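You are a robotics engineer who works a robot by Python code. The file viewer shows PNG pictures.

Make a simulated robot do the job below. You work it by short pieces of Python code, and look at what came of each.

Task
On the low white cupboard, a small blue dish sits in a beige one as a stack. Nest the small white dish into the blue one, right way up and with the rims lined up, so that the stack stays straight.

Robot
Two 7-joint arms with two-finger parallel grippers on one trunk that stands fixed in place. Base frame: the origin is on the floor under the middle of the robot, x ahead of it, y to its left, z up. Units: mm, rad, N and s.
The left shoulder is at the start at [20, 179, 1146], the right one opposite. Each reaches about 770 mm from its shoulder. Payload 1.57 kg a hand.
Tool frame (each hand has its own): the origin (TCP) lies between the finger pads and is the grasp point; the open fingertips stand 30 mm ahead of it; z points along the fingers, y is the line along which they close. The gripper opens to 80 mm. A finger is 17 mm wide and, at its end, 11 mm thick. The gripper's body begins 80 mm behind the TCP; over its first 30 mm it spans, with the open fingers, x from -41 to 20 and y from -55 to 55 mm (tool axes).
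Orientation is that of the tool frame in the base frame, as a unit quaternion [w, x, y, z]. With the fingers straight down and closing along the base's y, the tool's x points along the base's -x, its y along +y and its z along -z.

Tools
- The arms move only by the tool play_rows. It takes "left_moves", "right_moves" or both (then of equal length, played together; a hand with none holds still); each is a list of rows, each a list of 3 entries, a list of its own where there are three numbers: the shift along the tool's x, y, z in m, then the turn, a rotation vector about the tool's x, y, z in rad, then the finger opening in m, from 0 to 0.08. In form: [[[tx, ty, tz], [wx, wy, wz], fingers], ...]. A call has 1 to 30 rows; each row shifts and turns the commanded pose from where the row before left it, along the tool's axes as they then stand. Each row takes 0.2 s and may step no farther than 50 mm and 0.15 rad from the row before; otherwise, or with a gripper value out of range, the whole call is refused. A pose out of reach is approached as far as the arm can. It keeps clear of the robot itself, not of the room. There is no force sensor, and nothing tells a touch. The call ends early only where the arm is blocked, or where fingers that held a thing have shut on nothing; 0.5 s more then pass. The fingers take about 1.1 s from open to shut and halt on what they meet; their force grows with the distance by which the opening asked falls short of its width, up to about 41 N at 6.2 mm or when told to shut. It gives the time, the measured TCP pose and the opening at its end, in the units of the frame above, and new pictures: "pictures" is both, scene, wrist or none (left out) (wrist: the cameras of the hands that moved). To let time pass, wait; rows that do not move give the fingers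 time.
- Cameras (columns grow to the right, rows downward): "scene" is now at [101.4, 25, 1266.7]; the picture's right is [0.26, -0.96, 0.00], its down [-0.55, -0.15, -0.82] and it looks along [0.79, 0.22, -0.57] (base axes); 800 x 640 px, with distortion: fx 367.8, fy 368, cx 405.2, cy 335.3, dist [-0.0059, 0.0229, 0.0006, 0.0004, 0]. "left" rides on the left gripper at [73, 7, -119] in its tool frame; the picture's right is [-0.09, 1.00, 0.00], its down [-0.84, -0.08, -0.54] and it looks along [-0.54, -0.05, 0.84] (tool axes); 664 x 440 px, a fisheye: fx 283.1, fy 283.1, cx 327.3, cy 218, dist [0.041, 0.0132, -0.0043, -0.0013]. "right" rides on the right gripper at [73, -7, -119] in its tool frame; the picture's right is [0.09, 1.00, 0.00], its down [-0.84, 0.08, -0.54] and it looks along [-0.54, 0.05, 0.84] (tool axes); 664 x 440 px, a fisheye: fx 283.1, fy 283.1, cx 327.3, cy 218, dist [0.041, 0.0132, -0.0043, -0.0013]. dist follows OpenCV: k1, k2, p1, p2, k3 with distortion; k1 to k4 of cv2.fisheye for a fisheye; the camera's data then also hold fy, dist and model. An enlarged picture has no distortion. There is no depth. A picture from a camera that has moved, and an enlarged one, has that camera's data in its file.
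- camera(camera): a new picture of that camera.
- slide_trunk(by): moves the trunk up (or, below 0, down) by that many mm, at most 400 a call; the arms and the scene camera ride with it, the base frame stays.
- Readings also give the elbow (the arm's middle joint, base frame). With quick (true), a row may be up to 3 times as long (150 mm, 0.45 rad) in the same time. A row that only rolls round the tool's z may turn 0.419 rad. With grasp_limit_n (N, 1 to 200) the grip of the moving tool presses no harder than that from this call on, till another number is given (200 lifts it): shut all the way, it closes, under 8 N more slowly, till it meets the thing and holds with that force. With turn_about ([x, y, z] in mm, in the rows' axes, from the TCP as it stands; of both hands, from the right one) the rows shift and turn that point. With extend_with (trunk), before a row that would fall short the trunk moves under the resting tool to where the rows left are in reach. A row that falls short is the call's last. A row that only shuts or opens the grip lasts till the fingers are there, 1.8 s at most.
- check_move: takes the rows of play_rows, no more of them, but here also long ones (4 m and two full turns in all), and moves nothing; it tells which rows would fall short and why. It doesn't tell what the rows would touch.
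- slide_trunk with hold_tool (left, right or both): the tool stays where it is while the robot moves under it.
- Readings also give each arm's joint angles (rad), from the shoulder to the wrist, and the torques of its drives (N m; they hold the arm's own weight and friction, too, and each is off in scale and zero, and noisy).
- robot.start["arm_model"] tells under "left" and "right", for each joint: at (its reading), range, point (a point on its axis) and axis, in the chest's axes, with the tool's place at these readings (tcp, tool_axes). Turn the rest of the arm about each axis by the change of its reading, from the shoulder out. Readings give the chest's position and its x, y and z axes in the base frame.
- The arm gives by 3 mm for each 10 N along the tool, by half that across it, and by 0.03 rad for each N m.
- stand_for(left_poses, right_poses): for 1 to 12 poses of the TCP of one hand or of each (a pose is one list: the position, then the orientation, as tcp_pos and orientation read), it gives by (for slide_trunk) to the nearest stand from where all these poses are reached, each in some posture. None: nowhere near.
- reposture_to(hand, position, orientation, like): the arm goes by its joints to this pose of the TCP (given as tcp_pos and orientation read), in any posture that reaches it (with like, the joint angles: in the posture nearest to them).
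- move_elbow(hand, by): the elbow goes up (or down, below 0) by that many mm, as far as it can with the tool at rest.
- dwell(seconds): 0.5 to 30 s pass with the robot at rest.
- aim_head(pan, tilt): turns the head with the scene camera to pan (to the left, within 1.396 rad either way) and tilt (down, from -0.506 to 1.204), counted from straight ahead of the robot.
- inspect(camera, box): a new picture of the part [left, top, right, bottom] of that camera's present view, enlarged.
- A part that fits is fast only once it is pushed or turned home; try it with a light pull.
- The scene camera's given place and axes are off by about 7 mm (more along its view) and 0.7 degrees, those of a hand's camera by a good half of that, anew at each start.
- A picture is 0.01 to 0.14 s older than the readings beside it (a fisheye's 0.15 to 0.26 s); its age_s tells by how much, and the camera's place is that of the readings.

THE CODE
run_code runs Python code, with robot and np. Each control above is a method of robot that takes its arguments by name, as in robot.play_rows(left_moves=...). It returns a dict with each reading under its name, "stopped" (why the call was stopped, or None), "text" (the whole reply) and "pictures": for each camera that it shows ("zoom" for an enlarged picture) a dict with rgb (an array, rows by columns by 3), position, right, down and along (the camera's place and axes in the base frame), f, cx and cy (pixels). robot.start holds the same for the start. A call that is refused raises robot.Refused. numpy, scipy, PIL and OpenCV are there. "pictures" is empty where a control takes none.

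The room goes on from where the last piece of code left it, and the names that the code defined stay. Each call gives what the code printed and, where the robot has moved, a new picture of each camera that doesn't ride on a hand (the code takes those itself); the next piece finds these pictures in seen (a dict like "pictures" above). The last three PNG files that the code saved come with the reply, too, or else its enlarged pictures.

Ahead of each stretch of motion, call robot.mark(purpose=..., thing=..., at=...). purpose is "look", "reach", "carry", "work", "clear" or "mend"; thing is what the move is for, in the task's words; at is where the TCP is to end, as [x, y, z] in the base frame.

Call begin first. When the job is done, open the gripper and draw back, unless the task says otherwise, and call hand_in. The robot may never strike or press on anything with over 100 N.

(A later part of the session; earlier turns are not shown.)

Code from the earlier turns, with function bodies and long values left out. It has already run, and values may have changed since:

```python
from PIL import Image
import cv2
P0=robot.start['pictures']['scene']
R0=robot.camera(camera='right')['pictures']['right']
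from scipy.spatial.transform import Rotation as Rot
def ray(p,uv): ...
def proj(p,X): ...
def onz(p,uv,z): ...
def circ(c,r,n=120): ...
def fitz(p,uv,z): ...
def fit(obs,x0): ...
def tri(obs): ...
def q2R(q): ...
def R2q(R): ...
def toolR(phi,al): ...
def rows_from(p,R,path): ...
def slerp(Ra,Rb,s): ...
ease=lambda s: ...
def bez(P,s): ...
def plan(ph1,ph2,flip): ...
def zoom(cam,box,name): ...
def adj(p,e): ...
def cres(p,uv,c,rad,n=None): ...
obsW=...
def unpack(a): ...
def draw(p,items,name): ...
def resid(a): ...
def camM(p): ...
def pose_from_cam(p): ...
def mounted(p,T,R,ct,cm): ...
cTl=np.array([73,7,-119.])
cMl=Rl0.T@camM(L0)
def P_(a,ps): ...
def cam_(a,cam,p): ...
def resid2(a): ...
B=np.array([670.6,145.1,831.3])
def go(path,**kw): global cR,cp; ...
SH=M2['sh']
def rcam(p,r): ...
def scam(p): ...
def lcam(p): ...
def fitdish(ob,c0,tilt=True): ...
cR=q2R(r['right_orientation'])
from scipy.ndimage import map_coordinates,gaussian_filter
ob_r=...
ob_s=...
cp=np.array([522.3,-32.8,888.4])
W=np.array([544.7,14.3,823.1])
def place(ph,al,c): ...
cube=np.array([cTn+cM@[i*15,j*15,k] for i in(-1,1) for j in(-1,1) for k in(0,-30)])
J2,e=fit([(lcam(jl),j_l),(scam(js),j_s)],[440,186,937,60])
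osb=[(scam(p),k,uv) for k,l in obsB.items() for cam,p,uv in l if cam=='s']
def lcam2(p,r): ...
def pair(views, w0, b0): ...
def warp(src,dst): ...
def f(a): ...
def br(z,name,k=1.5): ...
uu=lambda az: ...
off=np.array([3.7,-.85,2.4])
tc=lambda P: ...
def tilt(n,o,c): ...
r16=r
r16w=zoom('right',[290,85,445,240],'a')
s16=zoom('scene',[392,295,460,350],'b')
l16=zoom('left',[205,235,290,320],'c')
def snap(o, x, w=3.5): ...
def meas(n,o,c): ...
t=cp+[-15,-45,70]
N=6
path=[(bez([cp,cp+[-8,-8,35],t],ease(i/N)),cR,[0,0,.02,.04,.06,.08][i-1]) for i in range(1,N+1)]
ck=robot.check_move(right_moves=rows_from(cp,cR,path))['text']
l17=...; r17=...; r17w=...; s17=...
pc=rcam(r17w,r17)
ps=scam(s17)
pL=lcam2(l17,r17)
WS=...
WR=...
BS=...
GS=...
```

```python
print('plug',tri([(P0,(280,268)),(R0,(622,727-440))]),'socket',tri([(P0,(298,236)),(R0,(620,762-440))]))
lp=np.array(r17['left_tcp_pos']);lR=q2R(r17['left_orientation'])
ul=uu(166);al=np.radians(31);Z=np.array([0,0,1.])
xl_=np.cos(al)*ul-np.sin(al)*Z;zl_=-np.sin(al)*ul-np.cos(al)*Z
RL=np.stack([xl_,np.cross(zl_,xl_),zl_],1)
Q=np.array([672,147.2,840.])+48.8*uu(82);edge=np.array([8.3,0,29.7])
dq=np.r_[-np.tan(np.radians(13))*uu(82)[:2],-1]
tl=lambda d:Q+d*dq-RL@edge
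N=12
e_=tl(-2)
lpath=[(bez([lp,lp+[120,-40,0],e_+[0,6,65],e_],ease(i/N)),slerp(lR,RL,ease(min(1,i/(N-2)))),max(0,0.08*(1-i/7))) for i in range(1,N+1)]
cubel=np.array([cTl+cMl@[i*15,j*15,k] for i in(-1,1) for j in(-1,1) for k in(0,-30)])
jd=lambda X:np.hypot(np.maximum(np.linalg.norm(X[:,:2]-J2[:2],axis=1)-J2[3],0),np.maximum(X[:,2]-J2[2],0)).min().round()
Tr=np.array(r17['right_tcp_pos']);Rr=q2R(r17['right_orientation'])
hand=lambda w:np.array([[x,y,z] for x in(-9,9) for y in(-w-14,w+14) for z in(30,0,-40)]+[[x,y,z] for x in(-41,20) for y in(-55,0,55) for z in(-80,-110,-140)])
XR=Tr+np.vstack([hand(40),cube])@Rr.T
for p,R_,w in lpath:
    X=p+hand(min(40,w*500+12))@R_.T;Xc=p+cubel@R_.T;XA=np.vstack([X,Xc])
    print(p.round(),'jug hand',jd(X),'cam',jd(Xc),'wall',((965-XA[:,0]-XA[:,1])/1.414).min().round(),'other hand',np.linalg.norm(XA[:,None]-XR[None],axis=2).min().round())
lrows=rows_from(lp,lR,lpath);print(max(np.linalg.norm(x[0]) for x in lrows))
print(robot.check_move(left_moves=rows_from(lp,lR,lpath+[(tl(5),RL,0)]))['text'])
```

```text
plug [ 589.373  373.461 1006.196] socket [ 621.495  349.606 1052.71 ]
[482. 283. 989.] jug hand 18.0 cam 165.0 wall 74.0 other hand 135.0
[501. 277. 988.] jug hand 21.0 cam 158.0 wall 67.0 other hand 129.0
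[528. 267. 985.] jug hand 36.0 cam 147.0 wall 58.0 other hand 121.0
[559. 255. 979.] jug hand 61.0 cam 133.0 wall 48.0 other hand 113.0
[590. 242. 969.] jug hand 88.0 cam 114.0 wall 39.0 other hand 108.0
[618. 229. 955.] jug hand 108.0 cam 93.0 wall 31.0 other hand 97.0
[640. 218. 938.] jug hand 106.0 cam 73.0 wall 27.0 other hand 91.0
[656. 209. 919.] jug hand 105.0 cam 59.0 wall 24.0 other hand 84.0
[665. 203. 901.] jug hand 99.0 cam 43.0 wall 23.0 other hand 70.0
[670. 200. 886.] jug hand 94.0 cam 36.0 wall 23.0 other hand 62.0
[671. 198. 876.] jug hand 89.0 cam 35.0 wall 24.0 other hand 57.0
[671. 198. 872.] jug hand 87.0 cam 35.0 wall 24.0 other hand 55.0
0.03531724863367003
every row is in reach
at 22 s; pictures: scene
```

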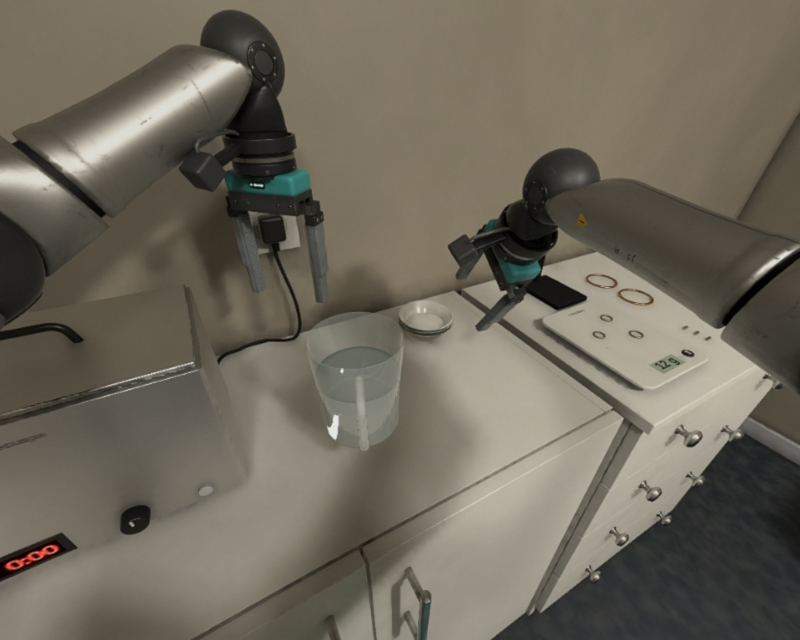

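```python
E=np.vstack([onz(rcam(r17w,r17),[(609,0),(492,662)],802),onz(scam(P0),[(240,383),(452,316)],802)]);print(E,E[:,0]+E[:,1])
wl=(E[:,0]+E[:,1]).min()
lpath=[(bez([lp,lp+[100,-62,12],e_+[-12,0,65],e_],ease(i/N)),slerp(lR,RL,ease(min(1,i/(N-2)))),max(0,0.08*(1-i/7))) for i in range(1,N+1)]
mins=[]
for p,R_,w in lpath:
    X=p+hand(min(40,w*500+12))@R_.T;Xc=p+cubel@R_.T;XA=np.vstack([X,Xc])
    mins.append([jd(X),jd(Xc),((wl-XA[:,0]-XA[:,1])/1.414).min(),np.linalg.norm(XA[:,None]-XR[None],axis=2).min()])
mins=np.min(mins,0);print(mins)
def gol(path,**kw):
    global lp,lR
    r=robot.play_rows(left_moves=rows_from(lp,lR,path),**kw)
    lp,lR=np.array(path[-1][0]),path[-1][1]
    print(r['stopped'],{k:r[k] for k in r if k.startswith('left_') or k in('time','chest position','right_tcp_pos')});print('cmd',lp,np.array(R2q(lR)))
    return r
ck=robot.check_move(left_moves=rows_from(lp,lR,lpath))['text'];print(ck)
if ck.startswith('every') and mins.min()>15:
    robot.mark(purpose='reach',thing='small white dish',at=e_.round(1).tolist())
    r=gol(lpath);r18=r
    box=[305,38,429,162]
    r18w=zoom('right',box,'a');s18=zoom('scene',[380,280,460,350],'b');br(s18,'b');l18=zoom('left',[190,90,380,280],'c')
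```

```text
[[698.835 257.605 802.   ]
 [810.888 146.188 802.   ]
 [507.345 449.15  802.   ]
 [839.933 120.279 802.   ]] [956.439 957.077 956.495 960.211]
[19.    33.    17.894 54.601]
every row is in reach
None {'time': 25.2, 'left_tcp_pos': [671.5, 198.3, 873.0], 'left_orientation': [0.263, 0.116, 0.957, -0.031], 'left_width': 0.0, 'left_joint angles': [1.41, 0.372, -1.222, 0.642, 1.25, -1.084, -0.005], 'left_joint torques': [14.81, 0.44, 5.11, 2.13, -0.1, 0.35, 0.02], 'left_elbow': [298.8, 260.7, 1048.6], 'right_tcp_pos': [607.7, 54.7, 928.2], 'chest position': [-0.0, 1.0, 1083.3]}
cmd [670.917 197.962 871.733] [ 0.265  0.117  0.956 -0.033]
at 25 s; pictures: scene, a.png, b.png, c.png
```

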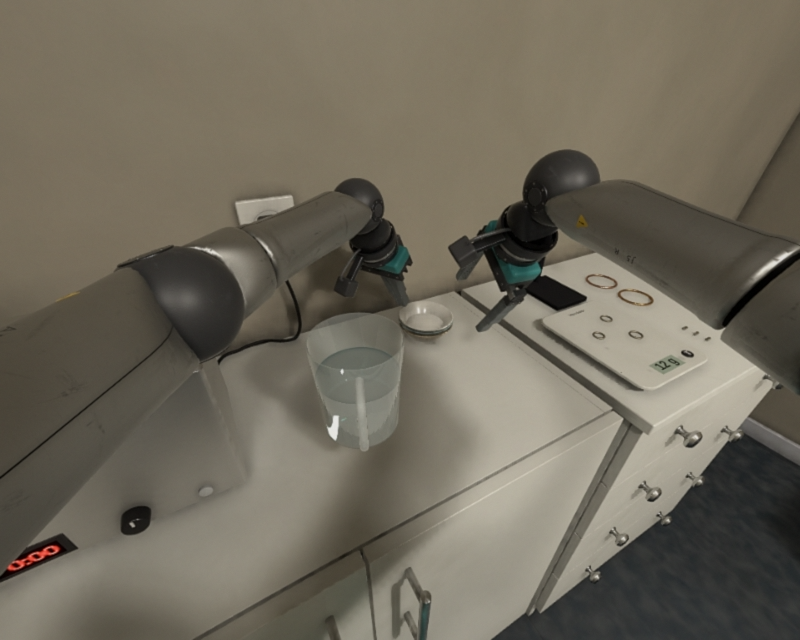

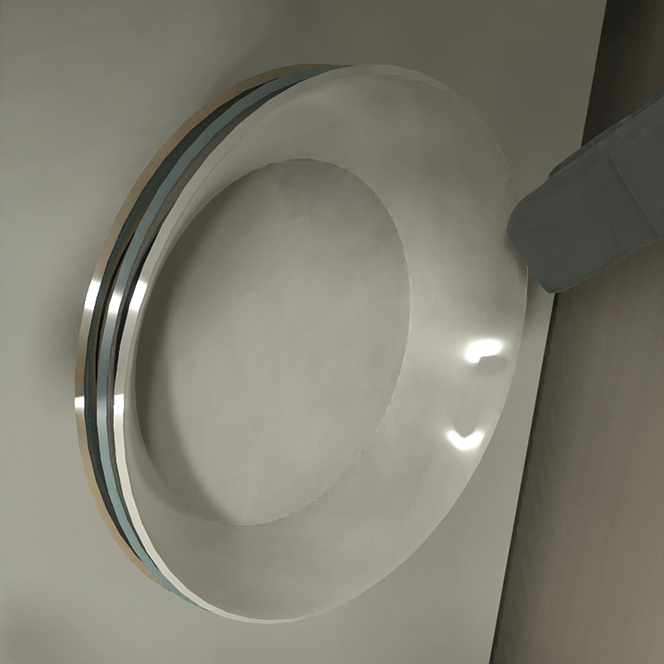

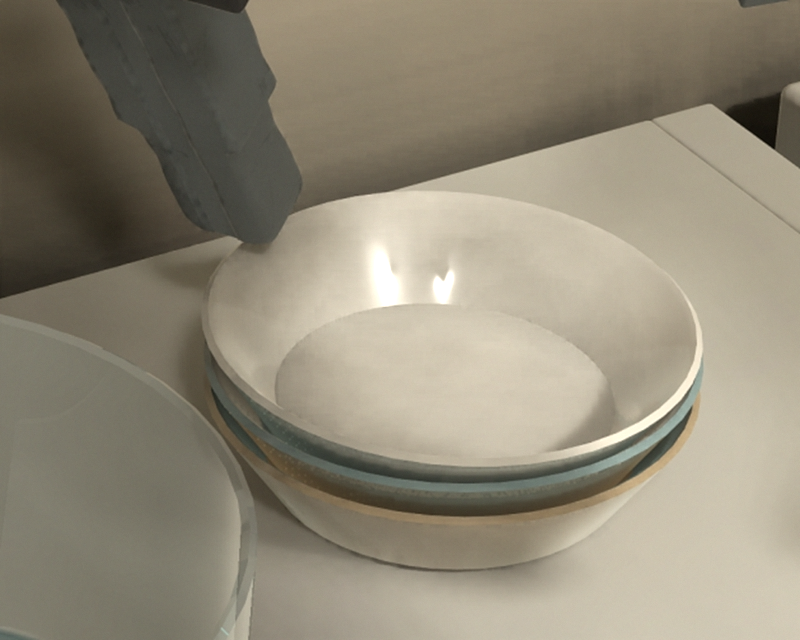

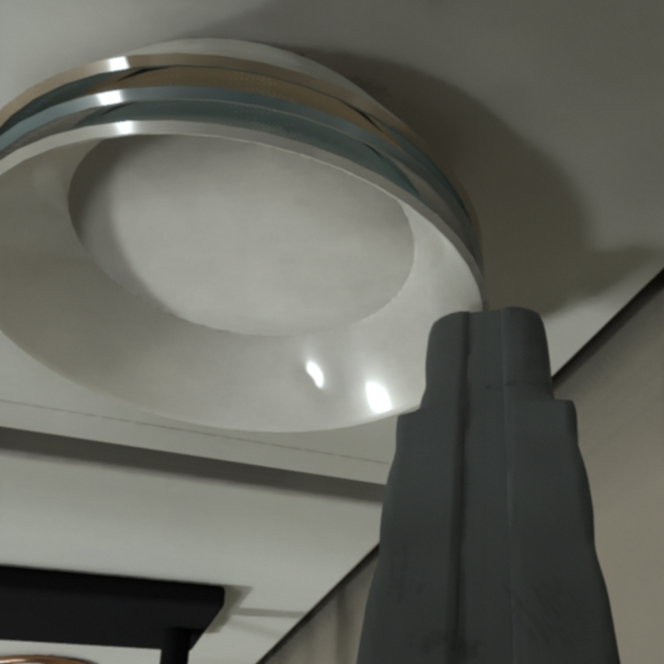

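```python
s18b=zoom('scene',[392,295,460,350],'b')
robot.mark(purpose='work',thing='small white dish',at=tl(2.5).round(1).tolist())
r=gol([(tl(d),RL,0.0) for d in(-.3,1.3,2.5)]);r19=r
r19w=zoom('right',box,'a');s19=zoom('scene',[392,295,460,350],'b');br(s19,'b')
def diff(p,q,name):
    g1=cv2.cvtColor(p['rgb'],cv2.COLOR_RGB2GRAY);g2_=cv2.cvtColor(q['rgb'],cv2.COLOR_RGB2GRAY)
    Image.fromarray(np.clip(np.stack([g1,g2_,g2_],2)*1.6,0,255).astype(np.uint8)).save(name+'.png')
diff(s18b,s19,'c')
```

```text
None {'time': 26.0, 'left_tcp_pos': [672.1, 197.2, 866.0], 'left_orientation': [0.263, 0.116, 0.957, -0.03], 'left_width': 0.0, 'left_joint angles': [1.403, 0.363, -1.22, 0.625, 1.25, -1.073, -0.014], 'left_joint torques': [14.77, 1.27, 5.05, 2.02, 0.04, 0.3, 0.07], 'left_elbow': [300.8, 259.2, 1048.6], 'right_tcp_pos': [607.8, 54.7, 928.1], 'chest position': [-0.0, 1.0, 1083.3]}
cmd [670.772 196.933 867.233] [ 0.265  0.117  0.956 -0.033]
at 26 s; pictures: scene, a.png, b.png, c.png
```

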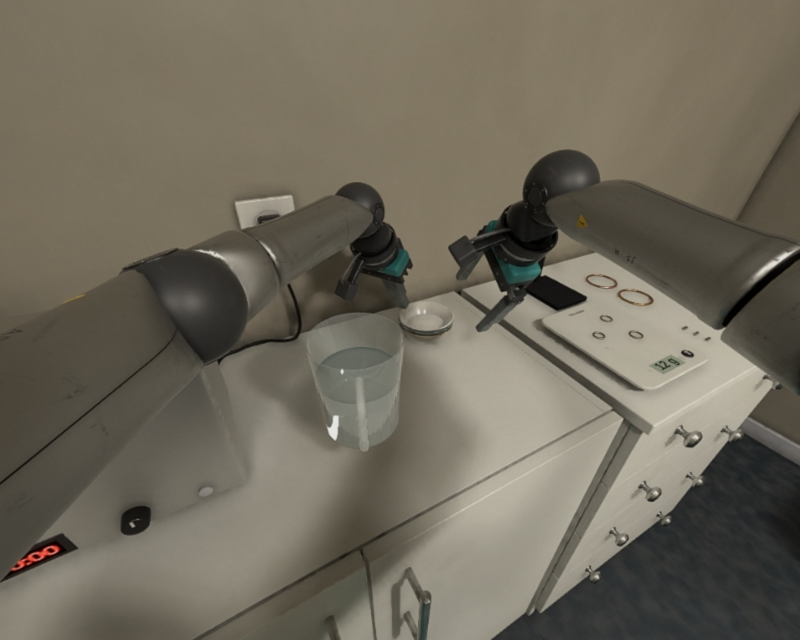

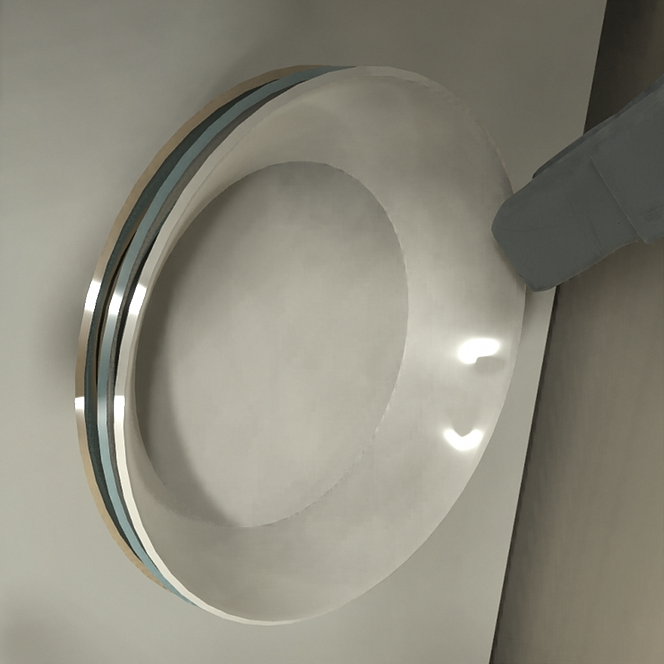

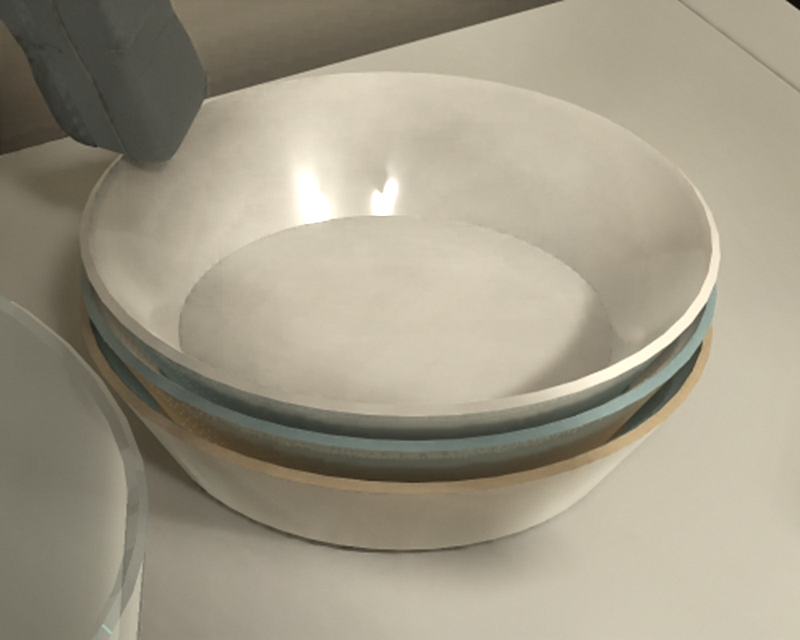

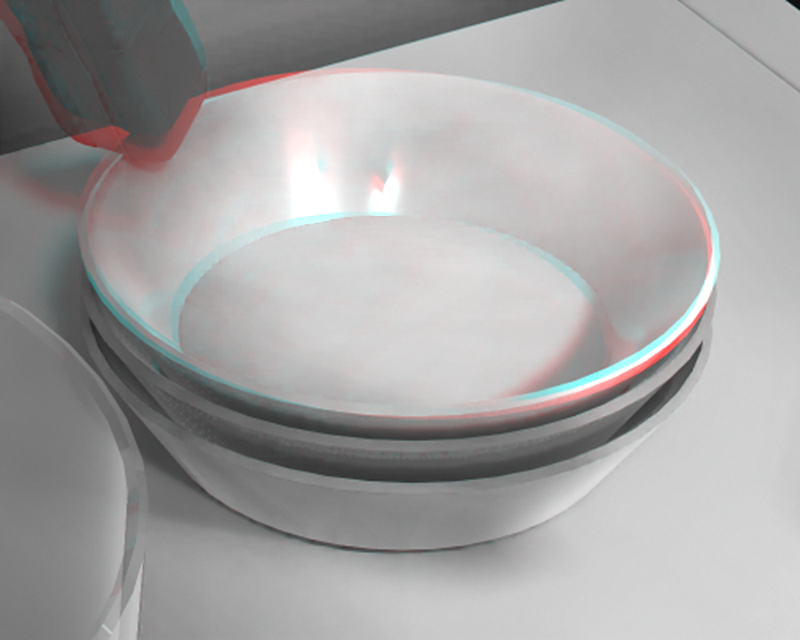

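```python
ps=scam(s19)
WS=[(ps,'top',[(105,175),(230,92),(300,76),(370,71),(440,74),(510,86),(580,109),(650,152),(89,240),(122,303),(200,359),(300,393),(420,406),(510,398),(600,372),(670,327),(709,260)]),(ps,'out',[(79,240),(105,303),(190,366),(300,404),(420,417),(510,409),(605,381),(680,332),(720,258)]),(ps,'floor',[(179,320),(220,260),(295,226),(385,215),(475,227),(550,259),(602,312)])]
xs=meas('W s',WS,B+[0,0,8])
sh_=lambda o,d:[(ps,k,np.array(uv)+d) for _,k,uv in o]
xb=meas('B s',sh_(BS,[0,5]),B);xg=meas('G s',sh_(GS,[0,5]),B-[0,0,7])
print('relative tilt',np.degrees(np.linalg.norm(xs[3:]-xb[3:])))
l19=zoom('left',[165,90,350,250],'a')
```

```text
W s (30 pts) [672.708 147.043 838.123] tilt 0.4 high side az -61.0 1.23
B s (16 pts) [673.227 147.127 830.769] tilt 0.7 high side az -143.0 0.39
G s (21 pts) [671.802 146.834 825.074] tilt 0.5 high side az 26.0 0.24
relative tilt 0.713120844303332
at 26 s; pictures: a.png
```

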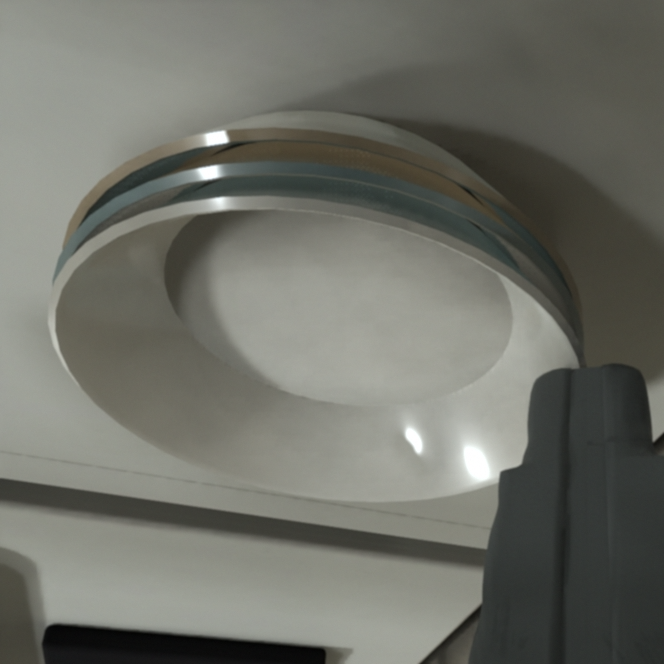

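```python
le=np.array([590,205,995.]);re_=cp+[-45,-60,50]
N=8
lpath=[(bez([lp,lp+[-8,0,60],le],ease(i/N)),RL,[0,0,0,.016,.032,.048,.064,.08][i-1]) for i in range(1,N+1)]
rpath=[(cp+(re_-cp)*ease(i/N),cR,.08) for i in range(1,N+1)]
print([ (jd(p+cubel@RL.T)) for p,_,_ in lpath])
lr,rr=rows_from(lp,lR,lpath),rows_from(cp,cR,rpath)
ck=robot.check_move(left_moves=lr,right_moves=rr)['text'];print(ck)
if ck.startswith('every'):
    robot.mark(purpose='clear',thing='small white dish',at=le.tolist())
    r=robot.play_rows(left_moves=lr,right_moves=rr);print(r['text'])
    s20=zoom('scene',[392,295,460,350],'b');br(s20,'b');diff(s19,s20,'c')
```

```text
[np.float64(34.0), np.float64(32.0), np.float64(39.0), np.float64(51.0), np.float64(66.0), np.float64(84.0), np.float64(99.0), np.float64(105.0)]
every row is in reach
time: 28.1
left_tcp_pos: [591.4, 205.6, 995.1]
left_orientation: [0.265, 0.116, 0.957, -0.034]
left_width: 79.8
left_joint angles: [1.564, 0.709, -1.22, 1.309, 1.299, -1.393, 0.326]
left_joint torques: [13.67, 0.0, 8.24, 0.55, -0.08, 0.23, -0.09]
left_elbow: [256.2, 345.9, 1089.1]
right_tcp_pos: [563.2, -3.6, 978.8]
right_orientation: [0.129, 0.428, 0.857, 0.257]
right_width: 79.5
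right_joint angles: [1.539, 0.401, -1.264, 1.377, -1.84, 1.299, -1.257]
right_joint torques: [15.18, -0.12, 6.26, 1.1, -0.12, -0.56, 0.22]
right_elbow: [299.0, -269.6, 1080.8]
left joints allow a turn about the tool's z of: [3.316, -2.793]
right joints allow a turn about the tool's z of: [4.712, -1.745]
trunk travel left (down, up): [-135.0, 435.0]
chest position: [-0.1, -1.2, 1081.8]
chest axes: [[1.0, 0.0, 0.0], [0.0, 1.0, 0.0001], [0.0, -0.0001, 1.0]]
head pan, tilt: [0.267, 0.611]
at 28 s; pictures: scene, b.png, c.png
```

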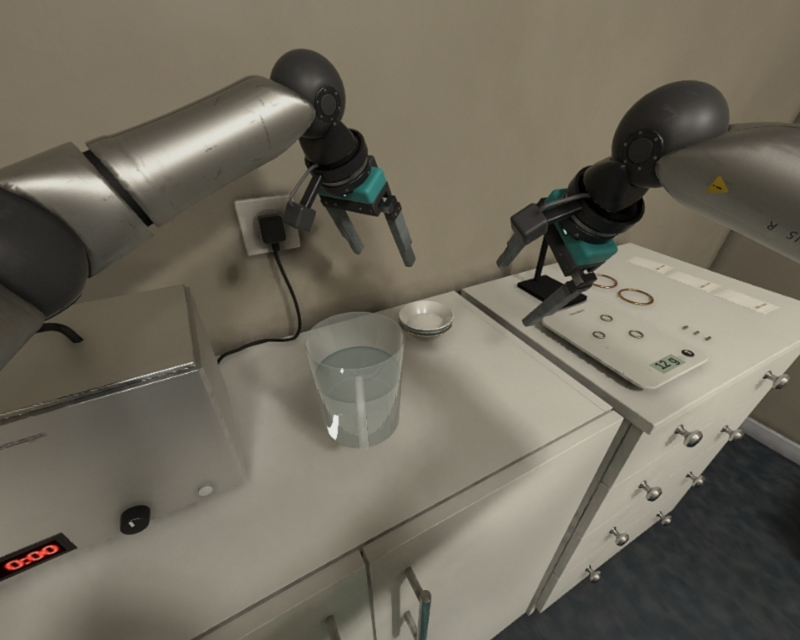

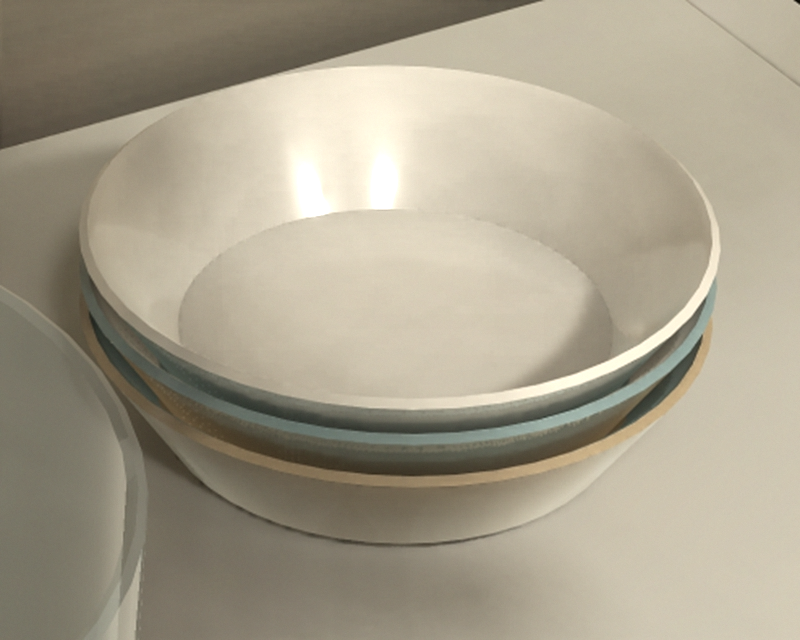

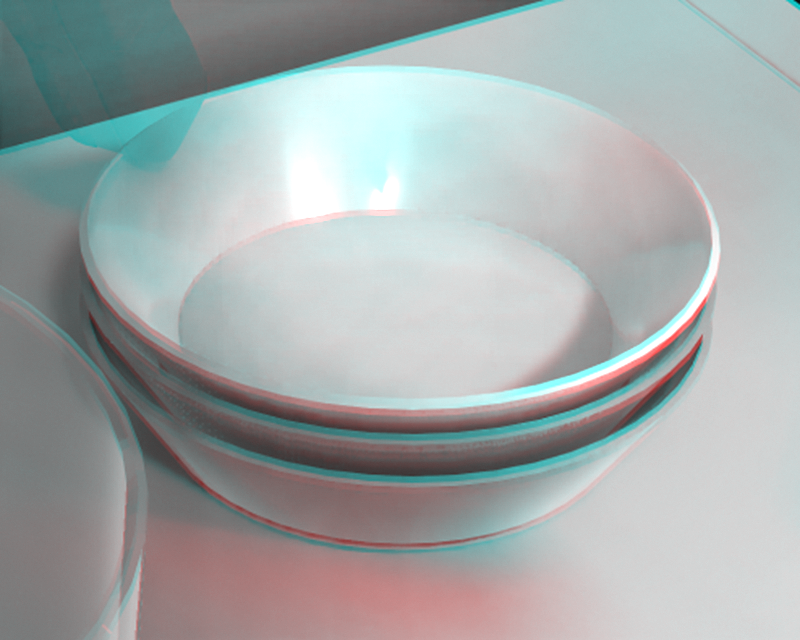

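Request:
hand_in()

```text
Handed in.
```

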